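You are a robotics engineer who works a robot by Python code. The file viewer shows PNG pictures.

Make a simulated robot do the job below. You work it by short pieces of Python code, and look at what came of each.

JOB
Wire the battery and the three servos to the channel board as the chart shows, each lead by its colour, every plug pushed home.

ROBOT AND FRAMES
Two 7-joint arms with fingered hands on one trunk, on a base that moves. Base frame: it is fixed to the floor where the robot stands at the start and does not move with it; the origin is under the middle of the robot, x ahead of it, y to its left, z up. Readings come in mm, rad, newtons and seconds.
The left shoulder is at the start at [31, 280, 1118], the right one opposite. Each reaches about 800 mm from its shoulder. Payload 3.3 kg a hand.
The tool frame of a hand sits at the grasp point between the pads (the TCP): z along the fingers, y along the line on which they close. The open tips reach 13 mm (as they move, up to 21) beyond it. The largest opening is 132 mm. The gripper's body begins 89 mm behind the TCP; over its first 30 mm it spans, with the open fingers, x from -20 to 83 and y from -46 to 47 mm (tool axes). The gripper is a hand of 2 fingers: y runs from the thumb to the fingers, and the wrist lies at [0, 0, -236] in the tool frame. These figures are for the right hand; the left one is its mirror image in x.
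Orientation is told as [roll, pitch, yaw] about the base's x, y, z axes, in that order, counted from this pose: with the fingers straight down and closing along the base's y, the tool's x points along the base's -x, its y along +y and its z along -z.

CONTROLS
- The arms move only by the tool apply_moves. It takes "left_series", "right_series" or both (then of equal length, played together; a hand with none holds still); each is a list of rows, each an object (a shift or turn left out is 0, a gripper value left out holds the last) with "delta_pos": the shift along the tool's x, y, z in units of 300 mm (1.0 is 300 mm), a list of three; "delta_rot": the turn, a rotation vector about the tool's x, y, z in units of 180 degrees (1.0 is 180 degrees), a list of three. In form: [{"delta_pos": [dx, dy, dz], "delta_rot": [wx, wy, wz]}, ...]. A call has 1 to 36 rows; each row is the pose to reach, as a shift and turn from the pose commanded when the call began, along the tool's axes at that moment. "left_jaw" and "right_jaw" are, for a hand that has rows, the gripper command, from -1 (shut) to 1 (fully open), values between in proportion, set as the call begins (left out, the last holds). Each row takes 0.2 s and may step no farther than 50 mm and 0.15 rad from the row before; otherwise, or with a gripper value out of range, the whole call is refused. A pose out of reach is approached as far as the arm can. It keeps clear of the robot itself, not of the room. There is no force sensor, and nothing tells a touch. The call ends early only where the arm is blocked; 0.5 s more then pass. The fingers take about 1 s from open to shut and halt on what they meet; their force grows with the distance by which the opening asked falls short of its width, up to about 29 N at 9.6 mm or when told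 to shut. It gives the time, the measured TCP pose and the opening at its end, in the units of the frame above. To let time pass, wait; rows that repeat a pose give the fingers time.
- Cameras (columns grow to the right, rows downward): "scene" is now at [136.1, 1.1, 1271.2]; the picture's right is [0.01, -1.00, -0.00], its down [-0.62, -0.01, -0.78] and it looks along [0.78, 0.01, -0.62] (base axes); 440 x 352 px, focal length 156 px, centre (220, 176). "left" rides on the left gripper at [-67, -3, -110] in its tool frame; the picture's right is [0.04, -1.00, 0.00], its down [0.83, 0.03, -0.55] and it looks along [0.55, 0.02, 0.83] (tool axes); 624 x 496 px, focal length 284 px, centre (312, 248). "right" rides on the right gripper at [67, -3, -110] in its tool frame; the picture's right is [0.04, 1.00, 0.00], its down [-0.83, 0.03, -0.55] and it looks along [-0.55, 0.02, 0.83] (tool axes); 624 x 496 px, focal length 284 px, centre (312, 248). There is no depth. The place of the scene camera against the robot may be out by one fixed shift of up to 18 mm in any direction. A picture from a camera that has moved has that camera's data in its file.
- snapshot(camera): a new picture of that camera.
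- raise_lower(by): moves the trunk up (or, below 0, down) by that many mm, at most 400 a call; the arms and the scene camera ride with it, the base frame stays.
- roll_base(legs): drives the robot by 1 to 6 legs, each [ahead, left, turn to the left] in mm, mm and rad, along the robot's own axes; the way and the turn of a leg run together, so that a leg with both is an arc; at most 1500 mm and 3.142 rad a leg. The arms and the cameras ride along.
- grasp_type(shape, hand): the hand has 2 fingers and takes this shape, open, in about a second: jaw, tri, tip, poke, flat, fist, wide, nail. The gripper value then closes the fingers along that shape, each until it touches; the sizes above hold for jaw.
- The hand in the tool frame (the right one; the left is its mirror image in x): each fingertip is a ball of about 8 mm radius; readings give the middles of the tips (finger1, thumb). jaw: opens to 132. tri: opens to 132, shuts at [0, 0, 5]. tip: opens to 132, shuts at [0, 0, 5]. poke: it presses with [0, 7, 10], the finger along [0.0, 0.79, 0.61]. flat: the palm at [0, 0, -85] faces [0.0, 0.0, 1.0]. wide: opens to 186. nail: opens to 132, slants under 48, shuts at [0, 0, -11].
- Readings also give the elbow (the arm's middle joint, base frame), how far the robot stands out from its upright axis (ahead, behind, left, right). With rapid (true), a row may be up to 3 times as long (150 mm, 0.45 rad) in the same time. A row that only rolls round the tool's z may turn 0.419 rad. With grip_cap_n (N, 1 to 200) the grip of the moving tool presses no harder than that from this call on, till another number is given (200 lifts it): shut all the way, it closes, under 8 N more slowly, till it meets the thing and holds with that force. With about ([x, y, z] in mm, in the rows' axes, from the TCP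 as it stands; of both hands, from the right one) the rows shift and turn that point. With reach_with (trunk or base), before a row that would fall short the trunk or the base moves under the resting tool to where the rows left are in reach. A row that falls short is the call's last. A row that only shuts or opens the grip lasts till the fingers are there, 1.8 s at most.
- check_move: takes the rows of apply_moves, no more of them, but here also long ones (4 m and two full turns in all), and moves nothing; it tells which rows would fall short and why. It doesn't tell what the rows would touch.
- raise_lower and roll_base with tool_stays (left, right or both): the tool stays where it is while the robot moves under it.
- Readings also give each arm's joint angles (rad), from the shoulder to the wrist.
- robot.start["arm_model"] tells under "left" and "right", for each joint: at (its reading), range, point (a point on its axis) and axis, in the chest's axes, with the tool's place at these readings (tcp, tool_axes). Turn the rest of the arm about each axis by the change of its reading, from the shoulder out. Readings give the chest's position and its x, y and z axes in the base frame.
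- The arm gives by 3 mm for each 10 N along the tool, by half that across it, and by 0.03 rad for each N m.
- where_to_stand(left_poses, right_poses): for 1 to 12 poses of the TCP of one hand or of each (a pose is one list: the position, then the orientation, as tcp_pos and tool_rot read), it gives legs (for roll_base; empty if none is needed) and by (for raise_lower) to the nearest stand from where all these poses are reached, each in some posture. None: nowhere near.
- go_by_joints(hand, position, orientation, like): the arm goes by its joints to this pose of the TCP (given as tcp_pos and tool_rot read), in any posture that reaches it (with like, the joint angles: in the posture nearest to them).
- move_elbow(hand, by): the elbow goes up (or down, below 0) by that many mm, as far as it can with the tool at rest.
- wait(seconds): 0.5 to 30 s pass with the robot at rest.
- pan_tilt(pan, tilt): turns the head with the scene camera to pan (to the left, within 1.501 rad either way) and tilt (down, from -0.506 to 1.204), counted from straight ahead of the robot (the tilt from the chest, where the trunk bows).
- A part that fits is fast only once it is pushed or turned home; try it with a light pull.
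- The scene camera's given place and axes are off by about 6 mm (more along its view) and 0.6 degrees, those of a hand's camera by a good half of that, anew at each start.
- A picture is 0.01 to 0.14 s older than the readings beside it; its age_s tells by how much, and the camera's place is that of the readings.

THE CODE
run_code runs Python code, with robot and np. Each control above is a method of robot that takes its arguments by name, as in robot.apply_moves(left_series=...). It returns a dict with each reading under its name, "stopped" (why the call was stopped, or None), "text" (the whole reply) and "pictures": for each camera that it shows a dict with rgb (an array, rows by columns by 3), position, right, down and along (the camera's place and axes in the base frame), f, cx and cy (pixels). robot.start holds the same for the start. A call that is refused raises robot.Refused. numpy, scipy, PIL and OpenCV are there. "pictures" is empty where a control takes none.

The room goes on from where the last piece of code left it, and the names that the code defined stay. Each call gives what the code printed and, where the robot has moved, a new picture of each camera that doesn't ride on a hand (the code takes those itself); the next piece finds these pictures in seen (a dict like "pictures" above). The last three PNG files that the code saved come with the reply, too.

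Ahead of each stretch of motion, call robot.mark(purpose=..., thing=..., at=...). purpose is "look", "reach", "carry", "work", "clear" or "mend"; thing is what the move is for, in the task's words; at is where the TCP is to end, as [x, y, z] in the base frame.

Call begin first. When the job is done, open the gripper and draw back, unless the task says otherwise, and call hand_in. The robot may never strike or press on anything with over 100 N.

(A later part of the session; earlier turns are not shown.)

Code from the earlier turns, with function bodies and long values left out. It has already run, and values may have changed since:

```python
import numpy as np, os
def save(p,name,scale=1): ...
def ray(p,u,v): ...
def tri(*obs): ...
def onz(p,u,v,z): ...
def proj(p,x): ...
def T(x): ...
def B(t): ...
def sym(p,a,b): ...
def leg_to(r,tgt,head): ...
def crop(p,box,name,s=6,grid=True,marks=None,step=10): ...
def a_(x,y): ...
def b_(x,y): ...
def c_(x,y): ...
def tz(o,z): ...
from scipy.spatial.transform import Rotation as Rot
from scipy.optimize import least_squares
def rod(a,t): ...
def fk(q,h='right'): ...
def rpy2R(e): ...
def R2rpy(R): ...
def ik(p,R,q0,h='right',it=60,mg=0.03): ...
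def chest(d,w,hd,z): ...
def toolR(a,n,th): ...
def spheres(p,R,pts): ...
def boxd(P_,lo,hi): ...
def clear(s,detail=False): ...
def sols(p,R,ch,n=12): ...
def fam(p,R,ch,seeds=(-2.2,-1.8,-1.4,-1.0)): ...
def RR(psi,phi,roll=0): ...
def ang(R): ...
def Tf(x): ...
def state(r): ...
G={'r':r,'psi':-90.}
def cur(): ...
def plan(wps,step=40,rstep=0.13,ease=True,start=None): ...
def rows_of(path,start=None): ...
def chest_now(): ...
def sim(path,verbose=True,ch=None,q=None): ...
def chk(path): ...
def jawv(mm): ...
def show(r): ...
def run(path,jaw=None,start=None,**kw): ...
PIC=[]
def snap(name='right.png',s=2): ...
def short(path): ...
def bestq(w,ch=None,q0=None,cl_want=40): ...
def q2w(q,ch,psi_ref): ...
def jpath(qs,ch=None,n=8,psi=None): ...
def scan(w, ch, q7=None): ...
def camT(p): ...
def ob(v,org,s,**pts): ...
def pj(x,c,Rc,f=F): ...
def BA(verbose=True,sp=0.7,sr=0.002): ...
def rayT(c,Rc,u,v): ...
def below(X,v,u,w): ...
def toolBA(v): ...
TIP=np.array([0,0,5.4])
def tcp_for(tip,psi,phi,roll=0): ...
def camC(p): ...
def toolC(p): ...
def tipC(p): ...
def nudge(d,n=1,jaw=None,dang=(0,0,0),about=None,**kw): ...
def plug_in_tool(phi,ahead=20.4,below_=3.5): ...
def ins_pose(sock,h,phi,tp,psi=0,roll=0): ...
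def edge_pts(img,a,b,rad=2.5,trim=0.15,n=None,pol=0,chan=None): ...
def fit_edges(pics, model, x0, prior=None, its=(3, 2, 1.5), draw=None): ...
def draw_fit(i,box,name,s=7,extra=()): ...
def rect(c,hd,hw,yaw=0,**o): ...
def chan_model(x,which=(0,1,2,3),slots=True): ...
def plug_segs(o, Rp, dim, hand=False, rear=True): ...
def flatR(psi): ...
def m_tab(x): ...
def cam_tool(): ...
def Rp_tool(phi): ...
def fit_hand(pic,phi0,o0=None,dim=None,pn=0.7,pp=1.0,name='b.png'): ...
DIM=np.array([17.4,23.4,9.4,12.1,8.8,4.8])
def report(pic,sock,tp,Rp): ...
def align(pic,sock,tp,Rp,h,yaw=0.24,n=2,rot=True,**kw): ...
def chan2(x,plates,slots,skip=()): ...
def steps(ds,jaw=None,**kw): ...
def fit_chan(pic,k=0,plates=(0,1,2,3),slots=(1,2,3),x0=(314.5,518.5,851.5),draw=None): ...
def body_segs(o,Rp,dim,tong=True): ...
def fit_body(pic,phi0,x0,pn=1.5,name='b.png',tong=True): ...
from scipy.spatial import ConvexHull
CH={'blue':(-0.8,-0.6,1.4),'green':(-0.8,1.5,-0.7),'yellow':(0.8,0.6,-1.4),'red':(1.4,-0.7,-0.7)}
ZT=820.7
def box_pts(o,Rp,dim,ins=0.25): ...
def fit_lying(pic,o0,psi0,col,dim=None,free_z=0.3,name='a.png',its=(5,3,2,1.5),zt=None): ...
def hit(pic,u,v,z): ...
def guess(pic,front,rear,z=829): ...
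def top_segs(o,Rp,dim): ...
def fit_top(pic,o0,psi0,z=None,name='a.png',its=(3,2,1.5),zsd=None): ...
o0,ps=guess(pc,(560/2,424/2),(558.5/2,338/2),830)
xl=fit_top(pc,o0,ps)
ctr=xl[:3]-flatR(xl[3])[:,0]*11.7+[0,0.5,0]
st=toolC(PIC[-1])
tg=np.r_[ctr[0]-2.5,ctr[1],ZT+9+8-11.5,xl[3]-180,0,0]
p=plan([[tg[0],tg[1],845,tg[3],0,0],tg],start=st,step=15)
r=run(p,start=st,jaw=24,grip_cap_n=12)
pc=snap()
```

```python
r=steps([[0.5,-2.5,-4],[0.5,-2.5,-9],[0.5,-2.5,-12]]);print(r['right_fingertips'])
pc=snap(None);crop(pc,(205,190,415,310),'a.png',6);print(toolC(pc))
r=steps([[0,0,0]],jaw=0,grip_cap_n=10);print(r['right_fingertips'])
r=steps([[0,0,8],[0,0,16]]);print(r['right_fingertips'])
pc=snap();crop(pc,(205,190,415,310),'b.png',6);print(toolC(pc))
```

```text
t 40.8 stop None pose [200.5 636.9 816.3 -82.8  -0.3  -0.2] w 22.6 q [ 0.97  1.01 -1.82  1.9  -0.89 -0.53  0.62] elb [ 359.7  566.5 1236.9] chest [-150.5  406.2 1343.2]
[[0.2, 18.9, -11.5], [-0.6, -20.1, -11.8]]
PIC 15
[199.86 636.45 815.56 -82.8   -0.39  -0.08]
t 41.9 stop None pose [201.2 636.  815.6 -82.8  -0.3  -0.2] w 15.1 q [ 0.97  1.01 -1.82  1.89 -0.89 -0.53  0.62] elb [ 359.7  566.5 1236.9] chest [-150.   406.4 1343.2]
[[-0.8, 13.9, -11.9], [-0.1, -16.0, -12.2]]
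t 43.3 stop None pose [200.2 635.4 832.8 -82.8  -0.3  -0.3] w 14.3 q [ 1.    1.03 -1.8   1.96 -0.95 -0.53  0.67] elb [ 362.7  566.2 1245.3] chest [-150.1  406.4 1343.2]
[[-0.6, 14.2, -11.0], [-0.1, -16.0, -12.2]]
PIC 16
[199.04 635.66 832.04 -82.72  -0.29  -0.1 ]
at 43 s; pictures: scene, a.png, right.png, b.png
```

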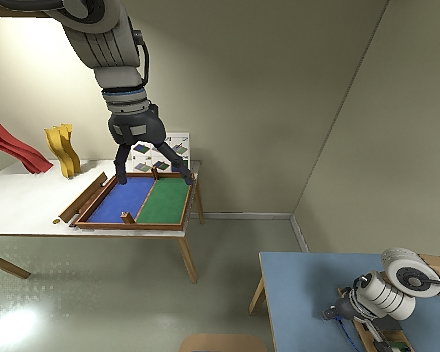

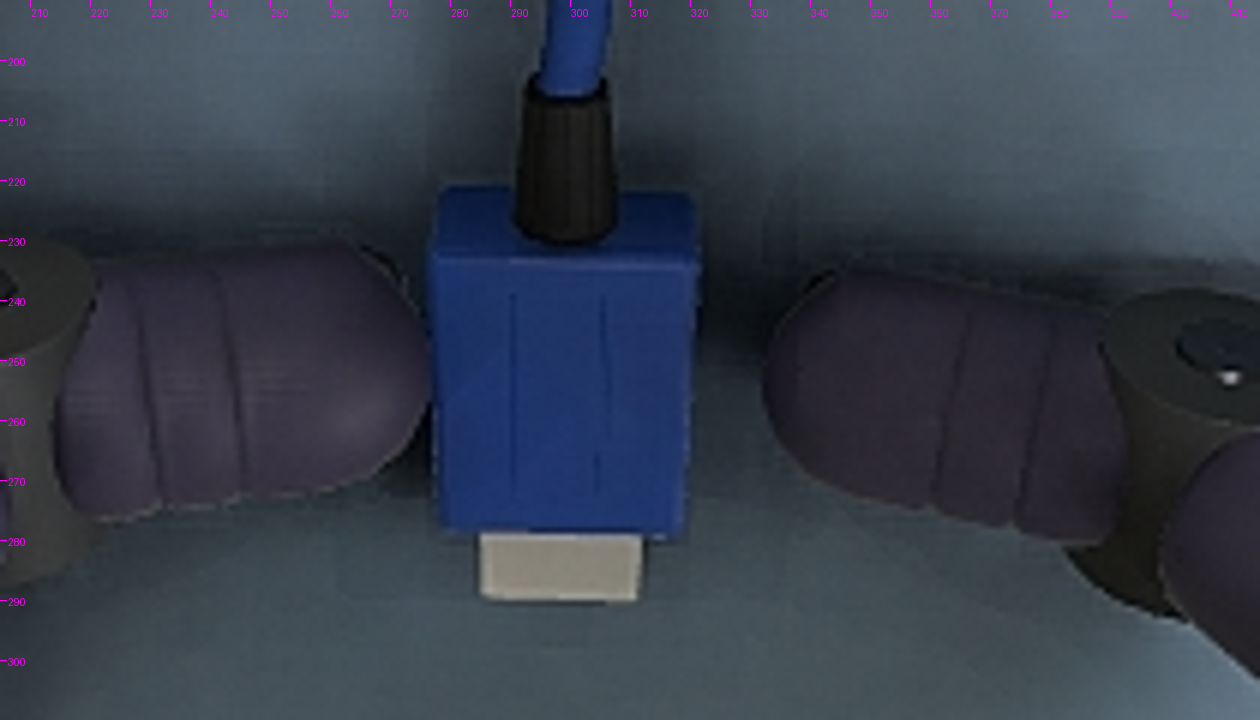

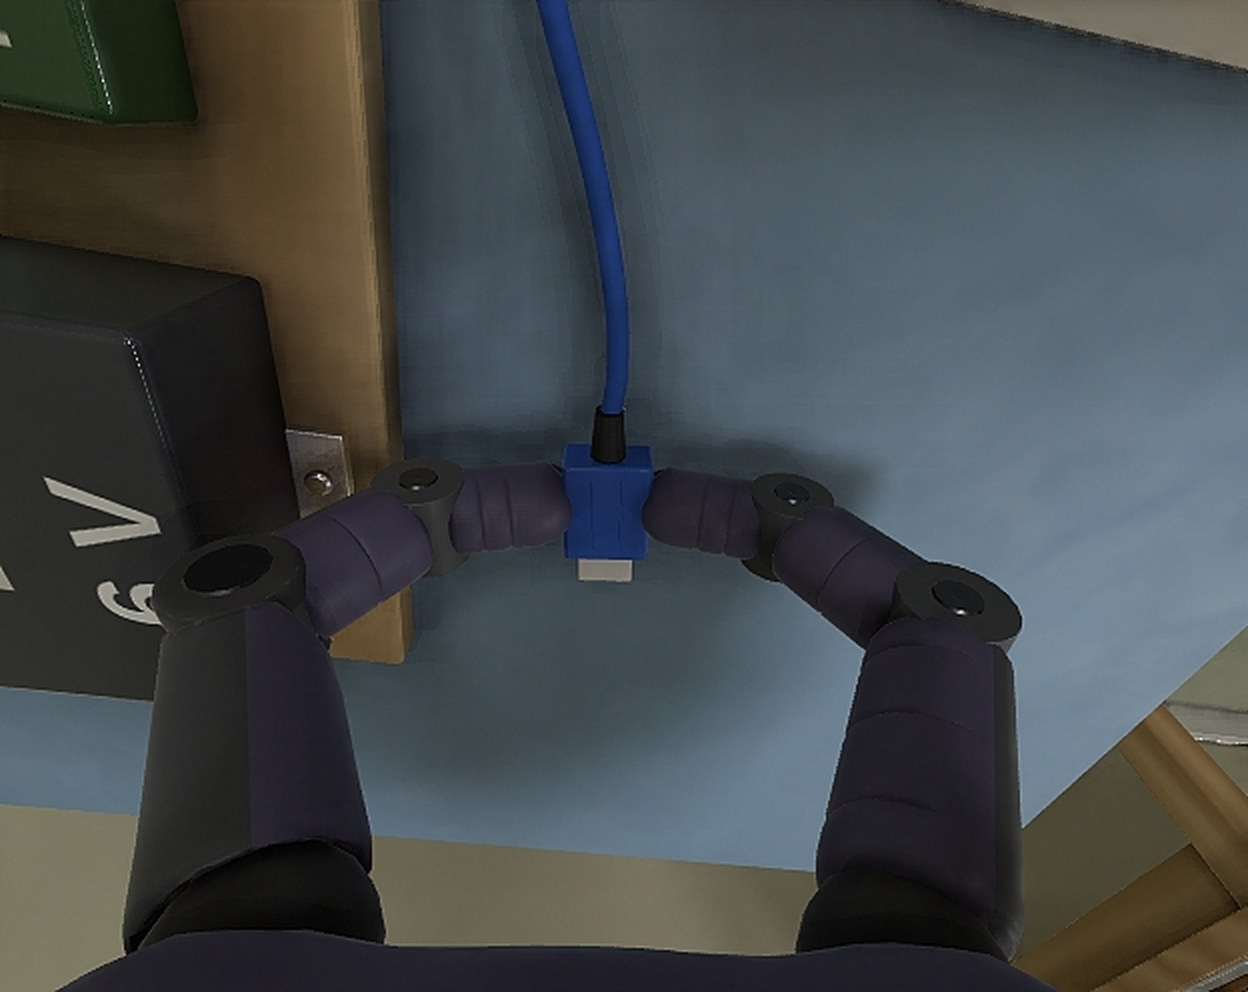

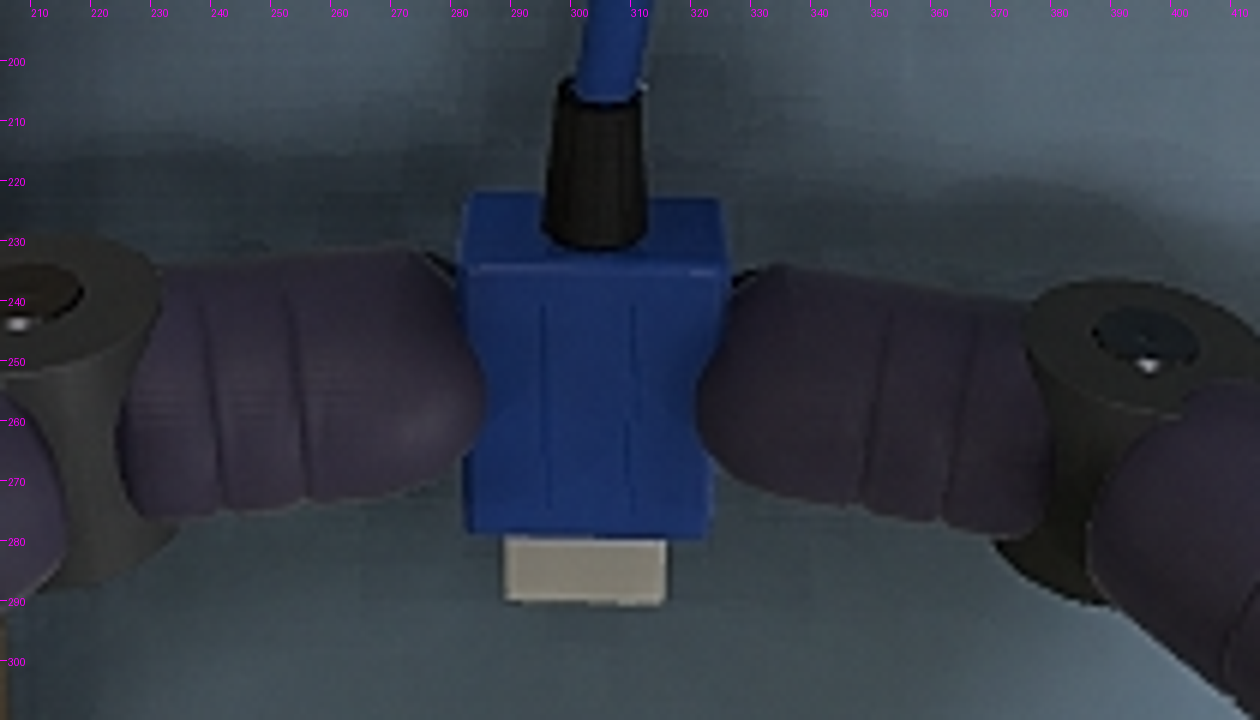

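```python
chn=chest_now()
for w in [[470,700,833,70,48],[480,680,833,60,48],[500,660,833,50,48],[480,660,833,40,48],[470,700,833,50,48],[460,720,833,60,48]]:
    print(w,scan(w,chn),scan([w[0],w[1],880,w[3],45],chn))
    print('     set',scan([w[0],w[1],816,w[3]-180,0],chn))
def m_tab2(x):
    o=x[:3];Rp=flatR(x[3]);dim=x[4:10];f=lambda a,s,n:o+Rp@np.array([a,s,n]);W,L,Tk=dim[:3]
    s=top_segs(o,Rp,dim)+[(f(-L,W/2,-Tk/2+0.3),f(-L,4,-Tk/2+0.3),dict(trim=0.2)),(f(-L,-W/2,-Tk/2+0.3),f(-L,-4,-Tk/2+0.3),dict(trim=0.2))]
    return s
for i in (13,14,15):
    x0=np.r_[199.6,649,823.5,97.6,17.4,23.4,10.5,12.1,8.8,4.8]
    o0,ps=guess(PIC[i],*{13:((280,212),(279,169)),14:((300.5,257.3),(301,213)),15:((298.5,278.5),(299,233))}[i],829)
    x0[:2]=o0[:2]
    x,sd,e=fit_edges([(PIC[i],camC(PIC[i]))],lambda x:[m_tab2(x)],x0,prior=lambda x:np.r_[(x[4]-17.4)/0.01,(x[9]-4.8)/0.01],its=(3,2,1.5));print(i,x,sd,round(e,2),'top',x[2]+x[6]/2,'bottom',x[2]-x[6]/2)
draw_fit(0,(260,205,340,300),'a.png',9)
```

```text
[470, 700, 833, 70, 48] (array([ 0.67,  1.24, -2.26,  1.33,  0.76, -0.43, -2.76]), np.float64(0.25)) (array([ 0.98,  1.45, -2.38,  1.59,  0.58, -0.39, -2.87]), np.float64(0.13))
     set (array([ 0.99,  1.02, -1.83,  0.73, -0.81,  0.31,  0.23]), np.float64(0.66))
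[480, 680, 833, 60, 48] (array([ 0.61,  1.26, -2.18,  1.42,  0.72, -0.58, -2.7 ]), np.float64(0.3)) (array([ 0.89,  1.46, -2.29,  1.67,  0.56, -0.55, -2.78]), np.float64(0.22))
     set (array([ 0.96,  1.09, -1.81,  0.79, -0.78,  0.3 ,  0.39]), np.float64(0.68))
[500, 660, 833, 50, 48] (array([ 0.57,  1.28, -2.1 ,  1.46,  0.64, -0.7 , -2.58]), np.float64(0.42)) (array([ 0.82,  1.48, -2.2 ,  1.69,  0.49, -0.67, -2.65]), np.float64(0.35))
     set (array([ 0.92,  1.11, -1.81,  0.75, -0.75,  0.35,  0.53]), np.float64(0.71))
[480, 660, 833, 40, 48] (array([ 0.61,  1.25, -2.05,  1.58,  0.48, -0.93, -2.47]), np.float64(0.52)) (array([ 0.76,  1.45, -2.03,  1.8 ,  0.33, -0.92, -2.5 ]), np.float64(0.5))
     set (array([ 0.94,  1.17, -1.81,  0.92, -0.74,  0.25,  0.78]), np.float64(0.72))
[470, 700, 833, 50, 48] (array([ 0.71,  1.23, -2.13,  1.51,  0.52, -0.79, -2.57]), np.float64(0.43)) (array([ 0.87,  1.42, -2.12,  1.73,  0.35, -0.78, -2.63]), np.float64(0.38))
     set (array([ 1.01,  1.02, -1.86,  0.74, -0.79,  0.32,  0.6 ]), np.float64(0.67))
[460, 720, 833, 60, 48] (array([ 0.76,  1.21, -2.23,  1.44,  0.6 , -0.64, -2.67]), np.float64(0.33)) (array([ 0.96,  1.41, -2.23,  1.68,  0.42, -0.62, -2.75]), np.float64(0.25))
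     set (array([ 1.03,  0.95, -1.89,  0.65, -0.81,  0.35,  0.43]), np.float64(0.62))
13 [199.6  649.31 822.55  97.68  17.4   23.44   9.89  12.15   8.87   4.8 ] [0.05 0.29 0.6  0.19 0.01 0.12 0.36 0.14 0.14 0.01] 0.29 top 827.4973839482733 bottom 817.6028831522377
14 [200.32 648.67 826.39  98.47  17.4   22.8    9.54  11.65   8.08   4.8 ] [0.05 0.29 0.43 0.18 0.01 0.12 0.21 0.15 0.12 0.01] 0.51 top 831.1589678143644 bottom 821.6208008485955
15 [200.87 647.85 825.94  97.56  17.4   22.61   9.86  11.69   8.23   4.8 ] [0.06 0.34 0.43 0.16 0.01 0.12 0.14 0.13 0.11 0.01] 0.42 top 830.8678455189298 bottom 821.0092427740259
at 43 s; pictures: a.png
```

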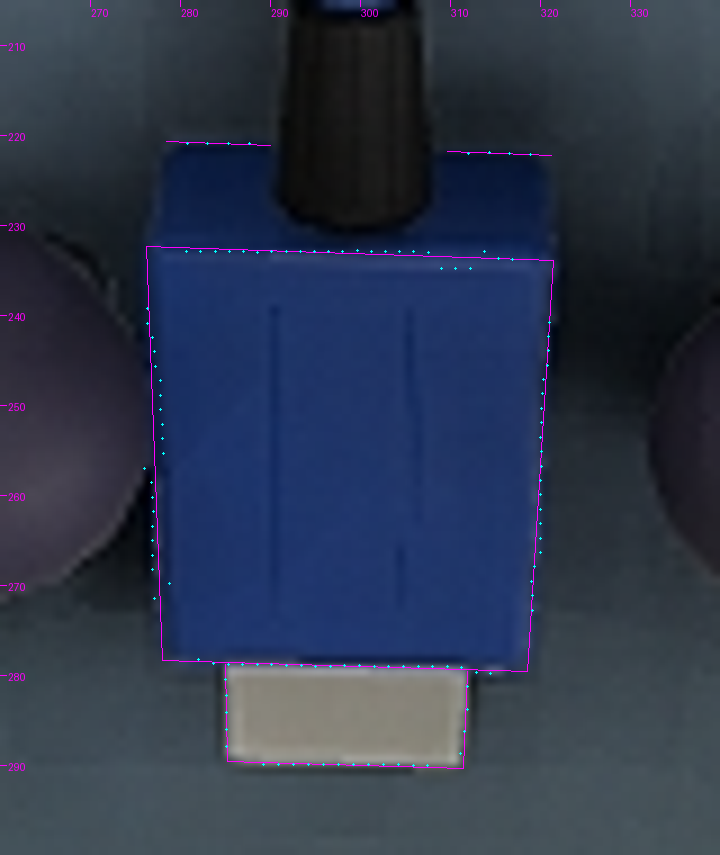

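```python
robot.mark(purpose='mend',thing='blue lead',at=list(B([490,700,816])))
st=toolC(PIC[-1])
p=plan([[215,645,895,-86,0],[330,680,915,-103,0],[470,700,870,-121,0],[490,700,835,-123,0],[490,700,817,-123,0]],start=st);print(len(p),short(p));sim(p)
r=run(p,start=st);print(r['right_fingertips'])
pc=snap();print(toolC(pc))
```

```text
11 every row is in reach
0 [204. 639. 870. -84.  -0.  -0.] [ 1.09  1.08 -1.77  2.05 -1.09 -0.48  0.78] err 0.0 elb [ 372.  567. 1263.] board (37, 18)
3 [294. 671. 913. -98.   0.   0.] [ 1.22  1.29 -1.7   1.92 -1.15 -0.25  0.72] err 0.0 elb [ 401.  525. 1303.] board (73, 18)
6 [ 404.  693.  902. -113.    0.    0.] [ 1.21  1.32 -1.7   1.45 -1.08 -0.03  0.53] err 0.0 elb [ 404.  517. 1304.] board (64, 17)
9 [ 490.  700.  836. -123.    0.    0.] [ 1.03  1.02 -1.81  0.63 -0.88  0.36  0.36] err 0.0 elb [ 363.  571. 1246.] table (56, 17)
10 [ 490.  700.  817. -123.    0.    0.] [ 0.97  0.93 -1.86  0.47 -0.82  0.46  0.37] err 0.0 elb [ 346.  582. 1225.] table (37, 17)
t 46.0 stop None pose [ 495.4  703.2  816.3 -122.8    0.1    0. ] w 14.3 q [ 0.97  0.89 -1.97  0.4  -0.77  0.56  0.41] elb [ 338.9  587.9 1220.5] chest [-150.2  405.8 1343. ]
[[0.0, 14.2, -12.2], [-0.1, -16.0, -12.2]]
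PIC 17
[ 494.67  703.76  816.18 -122.77    0.1     0.09]
at 46 s; pictures: scene, right.png
```

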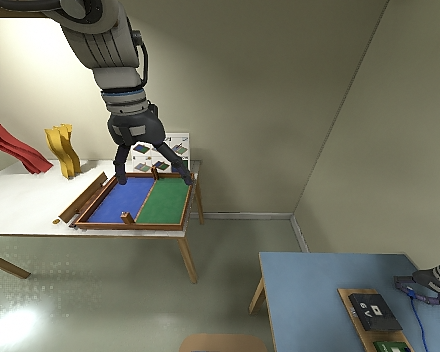

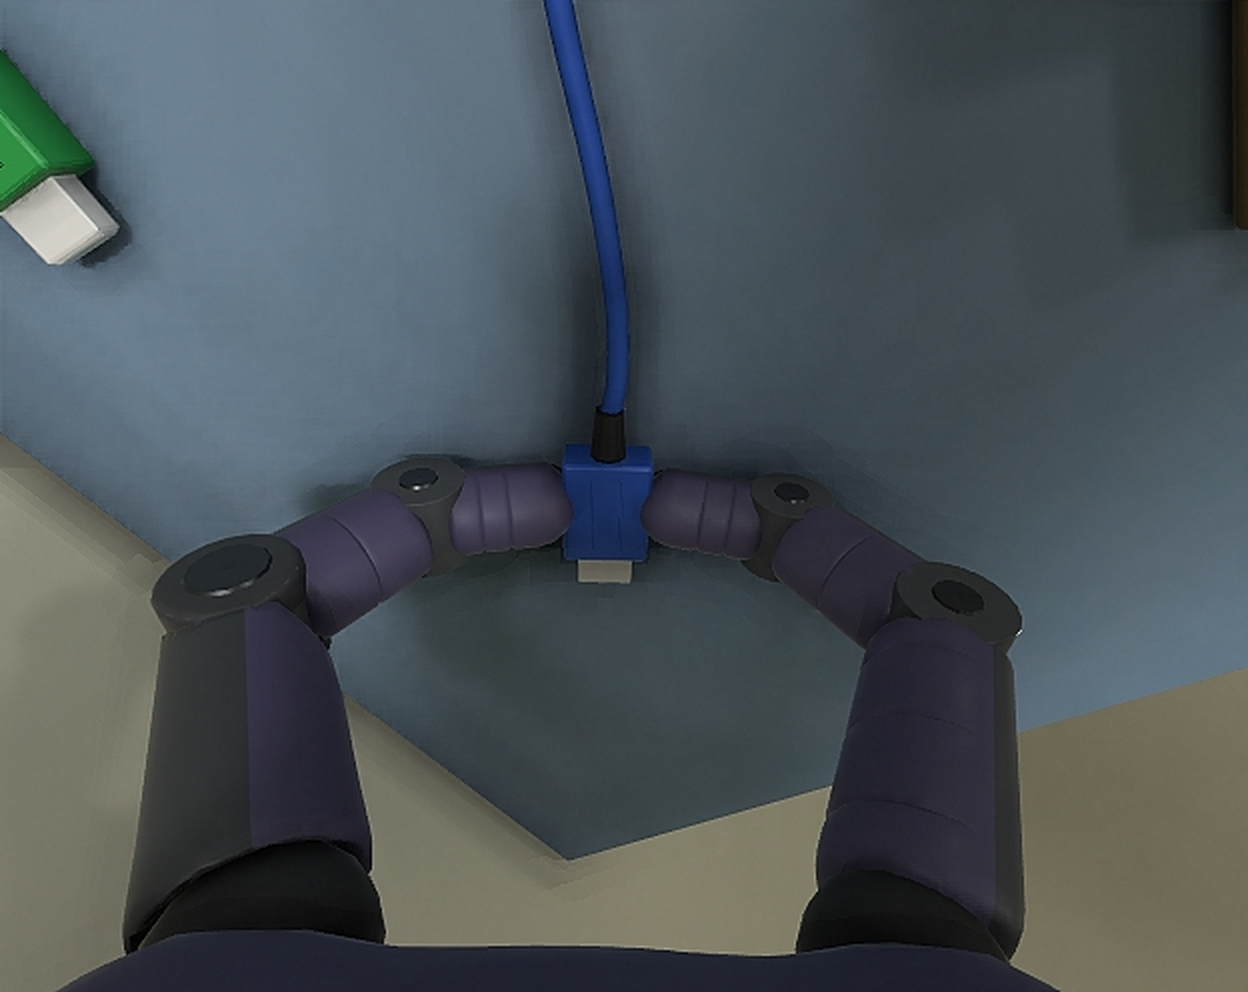

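```python
r=steps([[0,0,-0.5]],jaw=30,grip_cap_n=15)
r=steps([[0,0,15],[-8,0,45],[-20,0,70]])
pc=snap();print(toolC(pc))
r=robot.grasp_type(shape='jaw',hand='right');G['r']=r;show(r)
```

```text
t 47.5 stop None pose [ 495.6  703.2  816.6 -122.8   -0.1    0.1] w 35.1 q [ 0.97  0.9  -1.95  0.41 -0.78  0.54  0.41] elb [ 338.9  585.7 1221.9] chest [-150.6  405.5 1343. ]
t 48.7 stop None pose [ 475.3  701.   882.7 -122.8   -0.1    0.1] w 31.2 q [ 1.15  1.22 -1.72  1.   -1.02  0.15  0.42] elb [ 393.6  538.5 1288.1] chest [-147.4  406.5 1343.2]
PIC 18
[ 474.    702.54  882.53 -122.77   -0.12    0.32]
t 49.6 stop None pose [ 474.   702.4  883.  -122.7    0.1    0.1] w 127.1 q [ 1.15  1.22 -1.72  1.01 -1.03  0.15  0.42] elb [ 393.6  538.5 1288.1] chest [-147.4  406.3 1343.2]
at 50 s; pictures: scene, right.png
```

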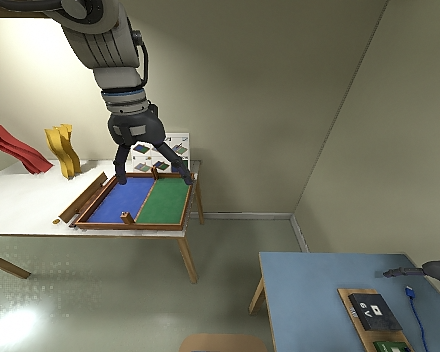

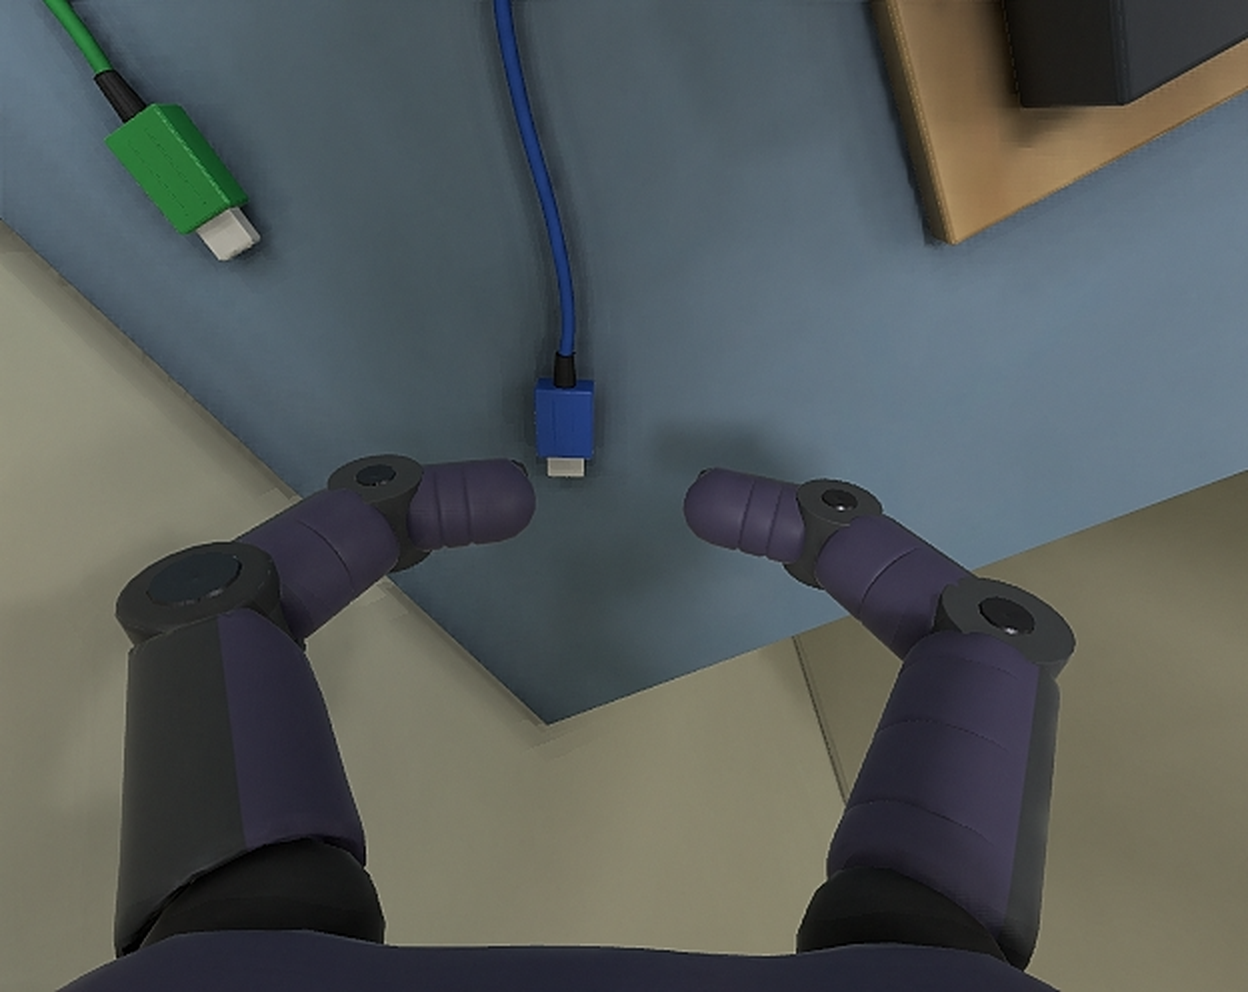

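```python
DIM[2]=10.0;ZT=819.5
pc=PIC[-1];o0,ps=guess(pc,(565.5/2,458/2),(564.5/2,392/2),829.3);xl=fit_top(pc,o0,ps)
ctr=xl[:3]-flatR(xl[3])[:,0]*11.7;print(ctr)
st=toolC(PIC[-1]);tg=tcp_for([ctr[0],ctr[1],ZT+8.3+14],xl[3],46)
p=plan([[478,700,885,-20,5],[486,700,868,40,33],tg],start=st);print(len(p),short(p));sim(p)
```

```text
top [501.68 715.99 824.5   57.07] sd [0.06 0.06 0.34] e 0.55
[495.32 706.17 824.5 ]
27 every row is in reach
0 [ 474.  702.  883. -116.   -0.    0.] [ 1.17  1.21 -1.75  1.   -1.02  0.16  0.31] err 0.0 elb [ 394.  543. 1287.] wall (77, 11)
3 [474. 701. 884. -94.   0.   0.] [ 1.22  1.2  -1.83  1.01 -1.    0.18 -0.05] err 0.0 elb [ 394.  545. 1291.] wall (76, 11)
6 [475. 701. 885. -72.   1.   0.] [ 1.27  1.19 -1.91  1.01 -0.99  0.21 -0.4 ] err 0.0 elb [ 392.  550. 1293.] wall (77, 11)
9 [476. 700. 885. -51.   2.   0.] [ 1.32  1.18 -2.    1.02 -0.97  0.21 -0.74] err 0.001 elb [ 391.  554. 1297.] wall (56, 16)
12 [477. 700. 885. -29.   4.   0.] [ 1.37  1.18 -2.08  1.07 -0.94  0.17 -1.06] err 0.001 elb [ 391.  555. 1302.] wall (43, 16)
15 [479. 700. 884.  -8.   8.   0.] [ 1.42  1.2  -2.15  1.18 -0.9   0.07 -1.36] err 0.0 elb [ 394.  550. 1308.] wall (42, 16)
18 [481. 700. 880.  12.  16.   0.] [ 1.45  1.25 -2.22  1.39 -0.8  -0.2  -1.58] err 0.0 elb [ 401.  537. 1312.] wall (61, 16)
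21 [484. 700. 873.  31.  27.   0.] [ 1.41  1.33 -2.31  1.59 -0.53 -0.51 -1.89] err 0.0 elb [ 410.  512. 1309.] board (75, 18)
24 [489. 701. 859.  49.  39.   0.] [ 1.23  1.35 -2.48  1.61  0.15 -0.64 -2.37] err 0.0 elb [ 412.  495. 1294.] board (55, 15)
26 [493. 703. 846.  57.  46.   0.] [ 1.    1.26 -2.52  1.46  0.55 -0.62 -2.52] err 0.001 elb [ 404.  503. 1266.] board (45, 15)
at 50 s; pictures: scene, a.png
```

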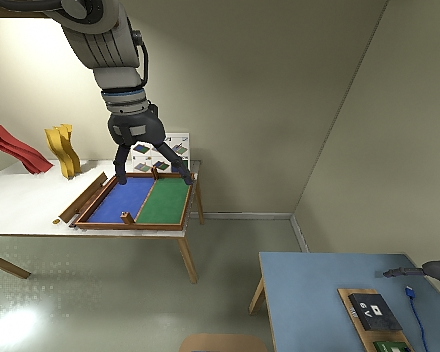

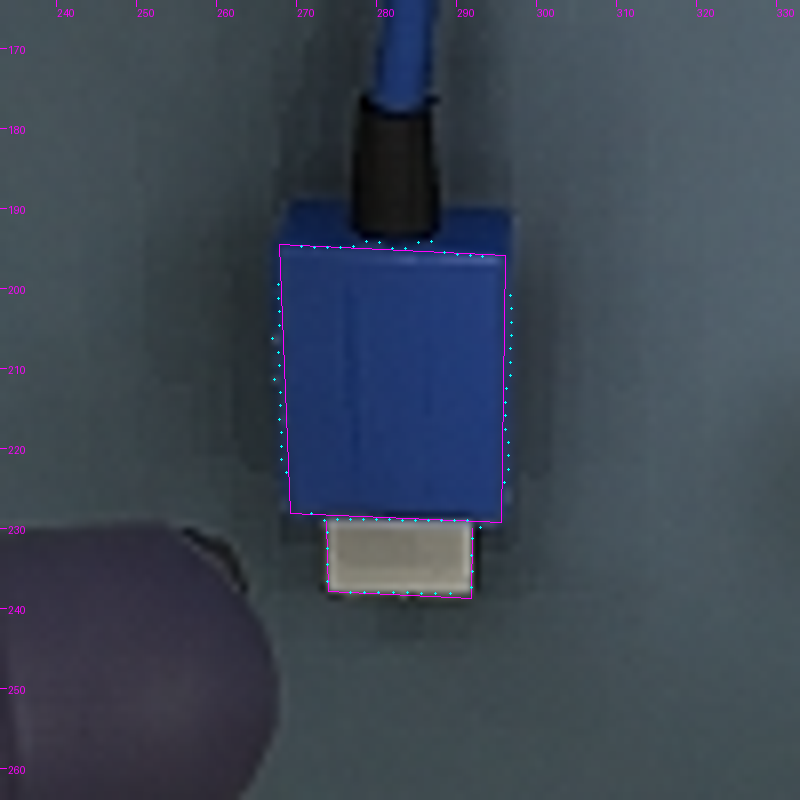

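```python
robot.mark(purpose='reach',thing='blue lead',at=list(B([493,703,831])))
r=run(p,start=st,jaw=30,grip_cap_n=15);print(r['right_fingertips'])
pc=snap();print(toolC(pc),tipC(pc))
xl2=fit_top(pc,xl[:3],xl[3],its=(8,4,2,1.5));fit_top(pc,xl2[:3],xl2[3],zsd=10,name=None)
```

```text
t 56.0 stop None pose [489.3 701.9 849.3  57.1  45.4   0.3] w 30.4 q [ 0.82  1.33 -2.22  1.5   0.5  -0.58 -2.63] elb [ 407.3  481.9 1266. ] chest [-149.1  405.6 1342.3]
[[0.0, 23.0, 4.8], [0.6, -23.8, 3.8]]
PIC 19
[488.98 703.91 848.23  57.06  45.38   0.26] [491.06 707.15 844.44]
top [501.51 715.8  824.5   56.9 ] sd [0.05 0.04 0.23] e 0.44
top [501.46 715.74 824.76  57.02] sd [0.1  0.12 0.43 0.24] e 0.45
at 56 s; pictures: scene, right.png, a.png
```

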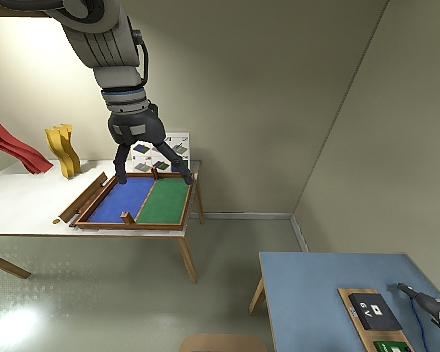

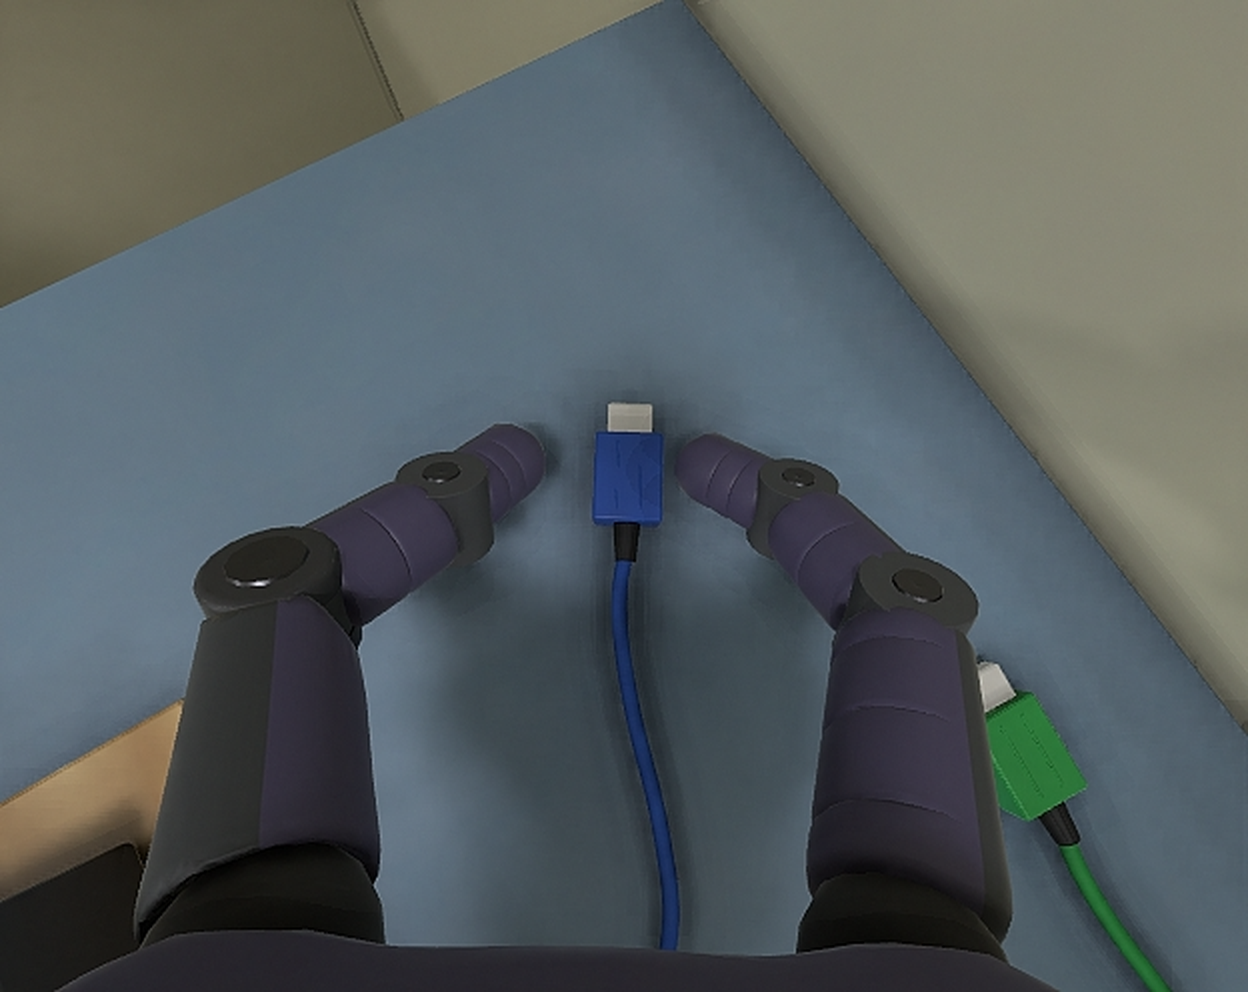

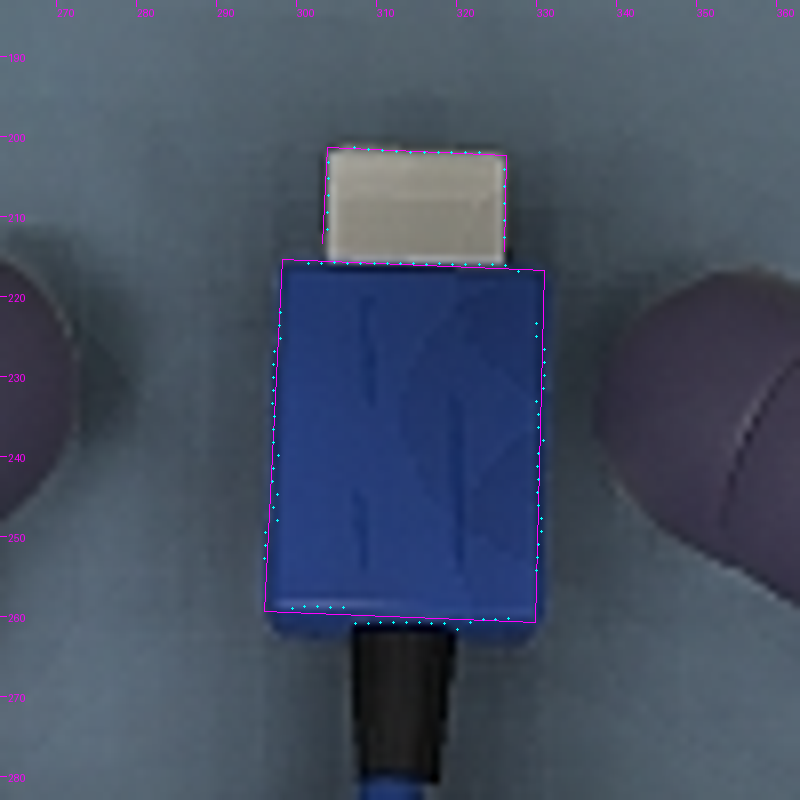

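```python
import cv2
def hand_mask(p):
    m=np.ones((496,624),np.uint8)*255
    cv2.fillPoly(m,[np.array([(50,496),(85,280),(185,215),(250,200),(295,215),(295,255),(205,320),(205,496)]),np.array([(315,215),(360,200),(430,220),(505,290),(525,496),(390,496),(390,320),(315,255)]),np.array([(0,465),(624,465),(624,496),(0,496)])],0)
    return m
def relmove(pa,pb,z=826,mask=None,init=None,zfun=None,rot=True):
    ga,gb=[cv2.cvtColor(np.asarray(p['rgb']).astype(np.uint8),cv2.COLOR_RGB2GRAY) for p in(pa,pb)]
    m=hand_mask(pa) if mask is None else mask
    ca,Ra=camC(pa);cb,Rb=camC(pb)
    pts=cv2.goodFeaturesToTrack(cv2.GaussianBlur(ga,(0,0),1),200,0.02,5,mask=m).reshape(-1,2)
    X=np.array([hit(pa,u+.5,v+.5,z) for u,v in pts]);ok=(X[:,0]>0)&(X[:,0]<600)&(X[:,1]>0)&(X[:,1]<845)&(np.linalg.norm(X-ca,axis=1)<260)
    pts=pts[ok];X=X[ok]
    g=np.array([pj(x,cb,Rb)-0.5 for x in X],np.float32)
    def nm(g_): 
        f=g_.astype(np.float32);f=np.log(f+8);f=f-cv2.GaussianBlur(f,(0,0),6);return np.clip(128+120*f,0,255).astype(np.uint8)
    q,stt,er=cv2.calcOpticalFlowPyrLK(nm(ga),nm(gb),pts.astype(np.float32),g.copy(),winSize=(13,13),maxLevel=1,flags=cv2.OPTFLOW_USE_INITIAL_FLOW)
    k=(stt.ravel()==1)&(np.linalg.norm(q-g,axis=1)<7)&np.array([0<=a<623 and 0<=b<495 and m[int(b),int(a)]>0 for a,b in q])
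    X=X[k];q=q[k]+0.5
    def res(x):
        R=Rot.from_rotvec(x[3:]/1000).as_matrix()@Rb
        return np.r_[np.array([pj(y,cb+x[:3],R) for y in X]).ravel()/0.3-q.ravel()/0.3,x[3:]/1.5]
    s=least_squares(res,np.zeros(6),loss='cauchy');R=Rot.from_rotvec(s.x[3:]/1000).as_matrix()@Rb
    f=lambda c,R_:c+R_@G['cr'].T@(TIP-G['ct'])
    sd=np.sqrt(np.diag(np.linalg.pinv(s.jac.T@s.jac)))
    d=f(cb+s.x[:3],R)-f(ca,Ra);print('true tip move',d,'read',f(cb,Rb)-f(ca,Ra),'n',len(X),'inl',(np.abs(s.fun[:-3]).reshape(-1,2).max(1)<2).sum(),'sd',sd[:3]);return d
ctr=xl2[:3]-flatR(xl2[3])[:,0]*11.7;d=np.r_[ctr[:2],831.5]-tipC(PIC[-1]);print(d)
r=steps([d*[1,1,0.5],d]);pa=snap(None);print(tipC(pa));relmove(PIC[-2],pa)
r=steps([[0,0,-3],[0,0,-6]]);pb=snap(None);print(tipC(pb),r['right_fingertips']);relmove(pa,pb)
crop(pb,(235,170,385,300),'a.png',8)
```

```text
[  4.06  -1.15 -12.94]
t 56.9 stop None pose [496.5 700.5 836.2  57.1  45.4   0.2] w 30.4 q [ 0.78  1.29 -2.23  1.43  0.52 -0.56 -2.59] elb [ 405.3  484.1 1255.7] chest [-149.1  405.6 1342.3]
PIC 20
[495.63 703.04 831.72]
true tip move [  5.78  -2.35 -12.05] read [  4.58  -4.11 -12.72] n 19 inl 17 sd [0.21 0.26 0.16]
t 57.6 stop None pose [495.1 701.4 833.4  56.8  45.9   0.2] w 31.2 q [ 0.76  1.27 -2.22  1.4   0.53 -0.56 -2.58] elb [ 398.1  485.5 1253.6] chest [-150.7  404.2 1343.6]
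PIC 21
[495.24 704.33 829.7 ] [[0.0, 23.0, 4.8], [0.3, -23.0, 4.3]]
true tip move [ 0.26  0.14 -3.14] read [-0.39  1.3  -2.02] n 22 inl 22 sd [0.12 0.12 0.05]
at 58 s; pictures: scene, a.png
```

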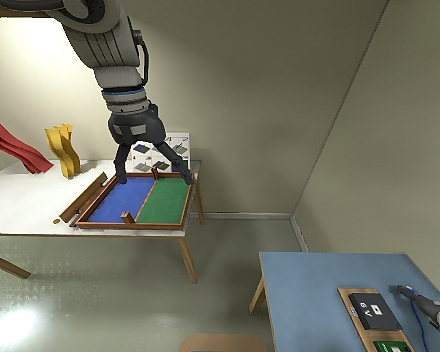

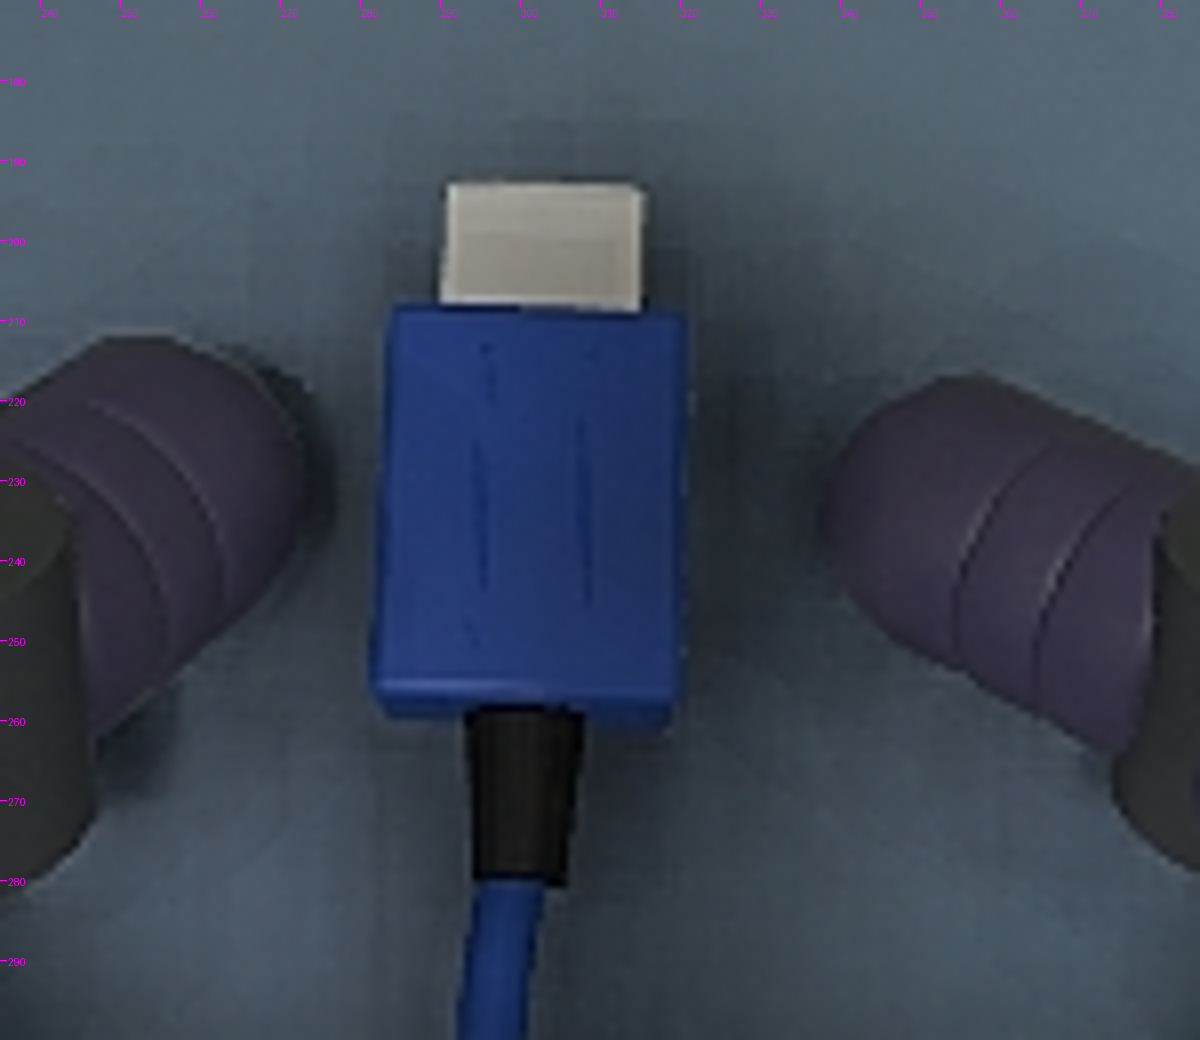

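```python
def size_px(pic,front,rear,cx,tipv,col='blue'):
    img=np.asarray(pic['rgb']).astype(float)
    tip=edge_pts(img,(cx-10,tipv-0.4),(cx+10,tipv+0.4),rad=3)[:,1].mean()
    fr=edge_pts(img,(cx-10,front-0.4),(cx+10,front+0.4),rad=3)[:,1].mean()
    rel=edge_pts(img,(cx-8,rear),(cx,rear),rad=3,chan=CH[col])[:,1].mean()
    l=edge_pts(img,(cx-12.3,front-2),(cx-12,tipv+2),rad=3)[:,0].mean();r_=edge_pts(img,(cx+12.3,front-2),(cx+12.6,tipv+2),rad=3)[:,0].mean()
    print('tip',tip.round(2),'front',fr.round(2),'relief end',rel.round(2),'len',(rel-tip).round(2),'tongue w',(r_-l).round(2))
size_px(PIC[3],209,280,309,194);size_px(PIC[4],208.5,279,306,193.5);size_px(PIC[5],209,280,307,194);size_px(PIC[6],208.5,280,306.5,193);size_px(PIC[21],208.5,280,303,193);size_px(PIC[20],210,280,303,194.5)
print(toolC(PIC[3]),toolC(PIC[21]))
crop(PIC[21],(150,190,460,330),'a.png',5)
```

```text
tip 194.53 front 209.02 relief end 280.12 len 85.59 tongue w 24.33
tip 193.94 front 208.2 relief end 279.13 len 85.19 tongue w 24.12
tip 194.02 front 208.94 relief end 280.08 len 86.06 tongue w 24.18
tip 191.78 front 208.58 relief end 280.14 len 88.36 tongue w 25.18
tip 193.0 front 208.21 relief end 280.0 len 87.0 tongue w 24.46
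tip 194.95 front 209.98 relief end 280.04 len 85.08 tongue w 24.15
[467.59 718.47 832.57  84.3   48.56   0.1 ] [493.15 701.08 833.47  56.96  45.8    0.28]
at 58 s; pictures: a.png
```

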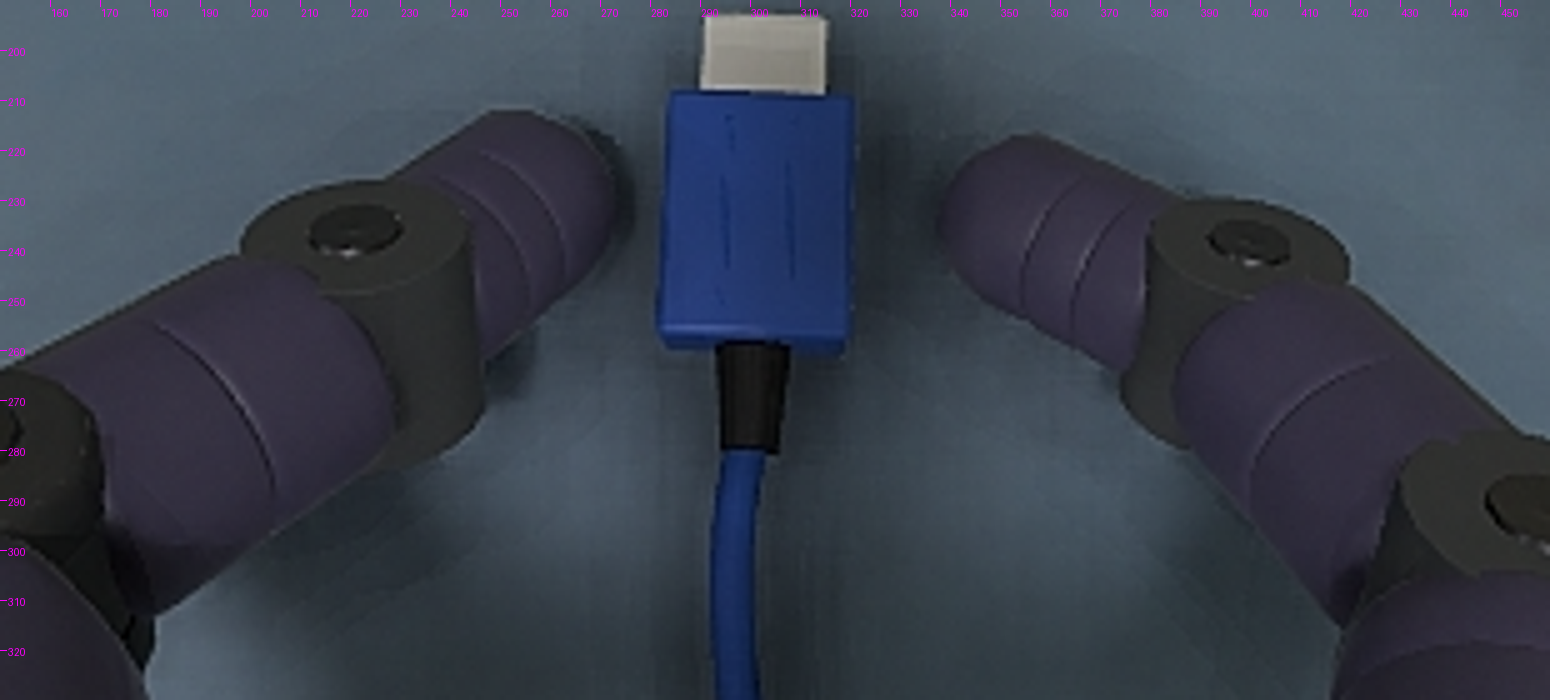

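```python
def depth_rel(pic,tipuv,reluv,tipt,Ltot=42.3):
    c,Rc=camC(pic);w=toolC(pic);ball=w[:3]+RR(*w[3:])@np.array(tipt)
    f=lambda z:np.linalg.norm((hit(pic,*tipuv,z+2.3)-hit(pic,*reluv,z+2.5))[:2])-Ltot
    z=least_squares(lambda z:f(z[0]),[825.]).x[0];return round(z,1),round(ball[2]-z,1)
print('first open',depth_rel(PIC[3],(309,194.53),(305.5,280.12),(0,0,5)))
print('first shut',depth_rel(PIC[4],(306,193.94),(304,279.13),(0,0,5)))
print('now',depth_rel(PIC[21],(303,193.0),(299.5,280.0),(0,0,4.8)), depth_rel(PIC[20],(303,194.95),(299.5,280.04),(0,0,4.8)))
img=np.asarray(PIC[15]['rgb']).astype(float)
a=edge_pts(img,(288,289.6),(308,290))[:,1].mean();b=edge_pts(img,(295.5,205.7),(303,205.7),chan=CH['blue'])[:,1].mean();print(a,b)
print('nail',depth_rel(PIC[15],(298,a),(299.5,b),(0,0,-11.7)))
print('pic1',depth_rel(PIC[1],(327.5,257.1),(325.6,326.9),(0,0,5)),'pic2',depth_rel(PIC[2],(310.2,197.3),(307.2,280.3),(0,0,5)))
```

```text
first open (np.float64(823.8), np.float64(5.5))
first shut (np.float64(824.2), np.float64(6.0))
now (np.float64(824.9), np.float64(5.2)) (np.float64(823.5), np.float64(8.6))
289.9655565193603 205.94955895457815
nail (np.float64(823.5), np.float64(3.7))
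pic1 (np.float64(824.3), np.float64(51.1)) pic2 (np.float64(825.4), np.float64(9.9))
at 58 s; pictures: none, as the robot has not moved
```

```python
r=steps([[-1.2,0.8,1.2],[-1.2,0.8,1.2]],jaw=0,grip_cap_n=12)
robot.mark(purpose='carry',thing='blue lead',at=list(B([380,355,885])))
st=toolC(PIC[-1])
def hitv(v,u,w,z):
    c,Rc=G['cams'][v];d=rayT(c,Rc,u,w);return c+d*(z-c[2])/d[2]
for n,q in dict(GRIP=(484,370),WRIST=(750,381),SLIDE=(1014,392),SLrl=(1072,545),GRrr=(417,520)).items():
    print(n,hitv('R2',220+q[0]/8,100+q[1]/8,868))
p=plan([[493,700,855,55,44],[470,600,905,42,5],[420,450,910,32,-30],[385,357,890,30,-44]],start=st);print(len(p),short(p));sim(p)
```

```text
t 58.5 stop None pose [493.9 701.8 833.5  56.9  45.8   0.4] w 21.2 q [ 0.76  1.27 -2.22  1.4   0.53 -0.56 -2.58] elb [ 400.7  486.8 1254.9] chest [-150.6  404.3 1343.4]
GRIP [315.43 179.7  868.  ]
WRIST [314.99 251.55 868.  ]
SLIDE [314.57 323.12 868.  ]
SLrl [355.51 344.07 868.  ]
GRrr [357.03 160.28 868.  ]
15 every row is in reach
0 [493. 697. 864.  53.  42.   0.] [ 0.92  1.41 -2.17  1.59  0.28 -0.58 -2.58] err 0.0 elb [ 413.  470. 1289.] board (60, 15)
3 [482. 651. 896.  47.  22.   0.] [ 1.17  1.62 -1.98  1.71 -0.48 -0.36 -2.38] err 0.0 elb [ 421.  431. 1328.] wall (81, 16)
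6 [467. 589. 906.  41.   2.   0.] [ 1.23  1.64 -1.89  1.58 -0.89 -0.01 -2.34] err 0.0 elb [ 422.  428. 1333.] wall (60, 16)
9 [441. 509. 909.  35. -18.   0.] [ 1.19  1.61 -1.93  1.38 -1.07  0.37 -2.42] err 0.0 elb [ 421.  433. 1329.] wall (49, 11)
12 [404. 408. 904.  31. -37.   0.] [ 0.99  1.53 -2.14  1.2  -0.98  0.78 -2.52] err 0.0 elb [ 419.  445. 1312.] wall (23, 11)
14 [385. 357. 890.  30. -44.   0.] [ 0.78  1.46 -2.25  1.15 -0.71  0.96 -2.44] err 0.0 elb [ 416.  451. 1292.] wall (23, 11)
at 58 s; pictures: scene
```

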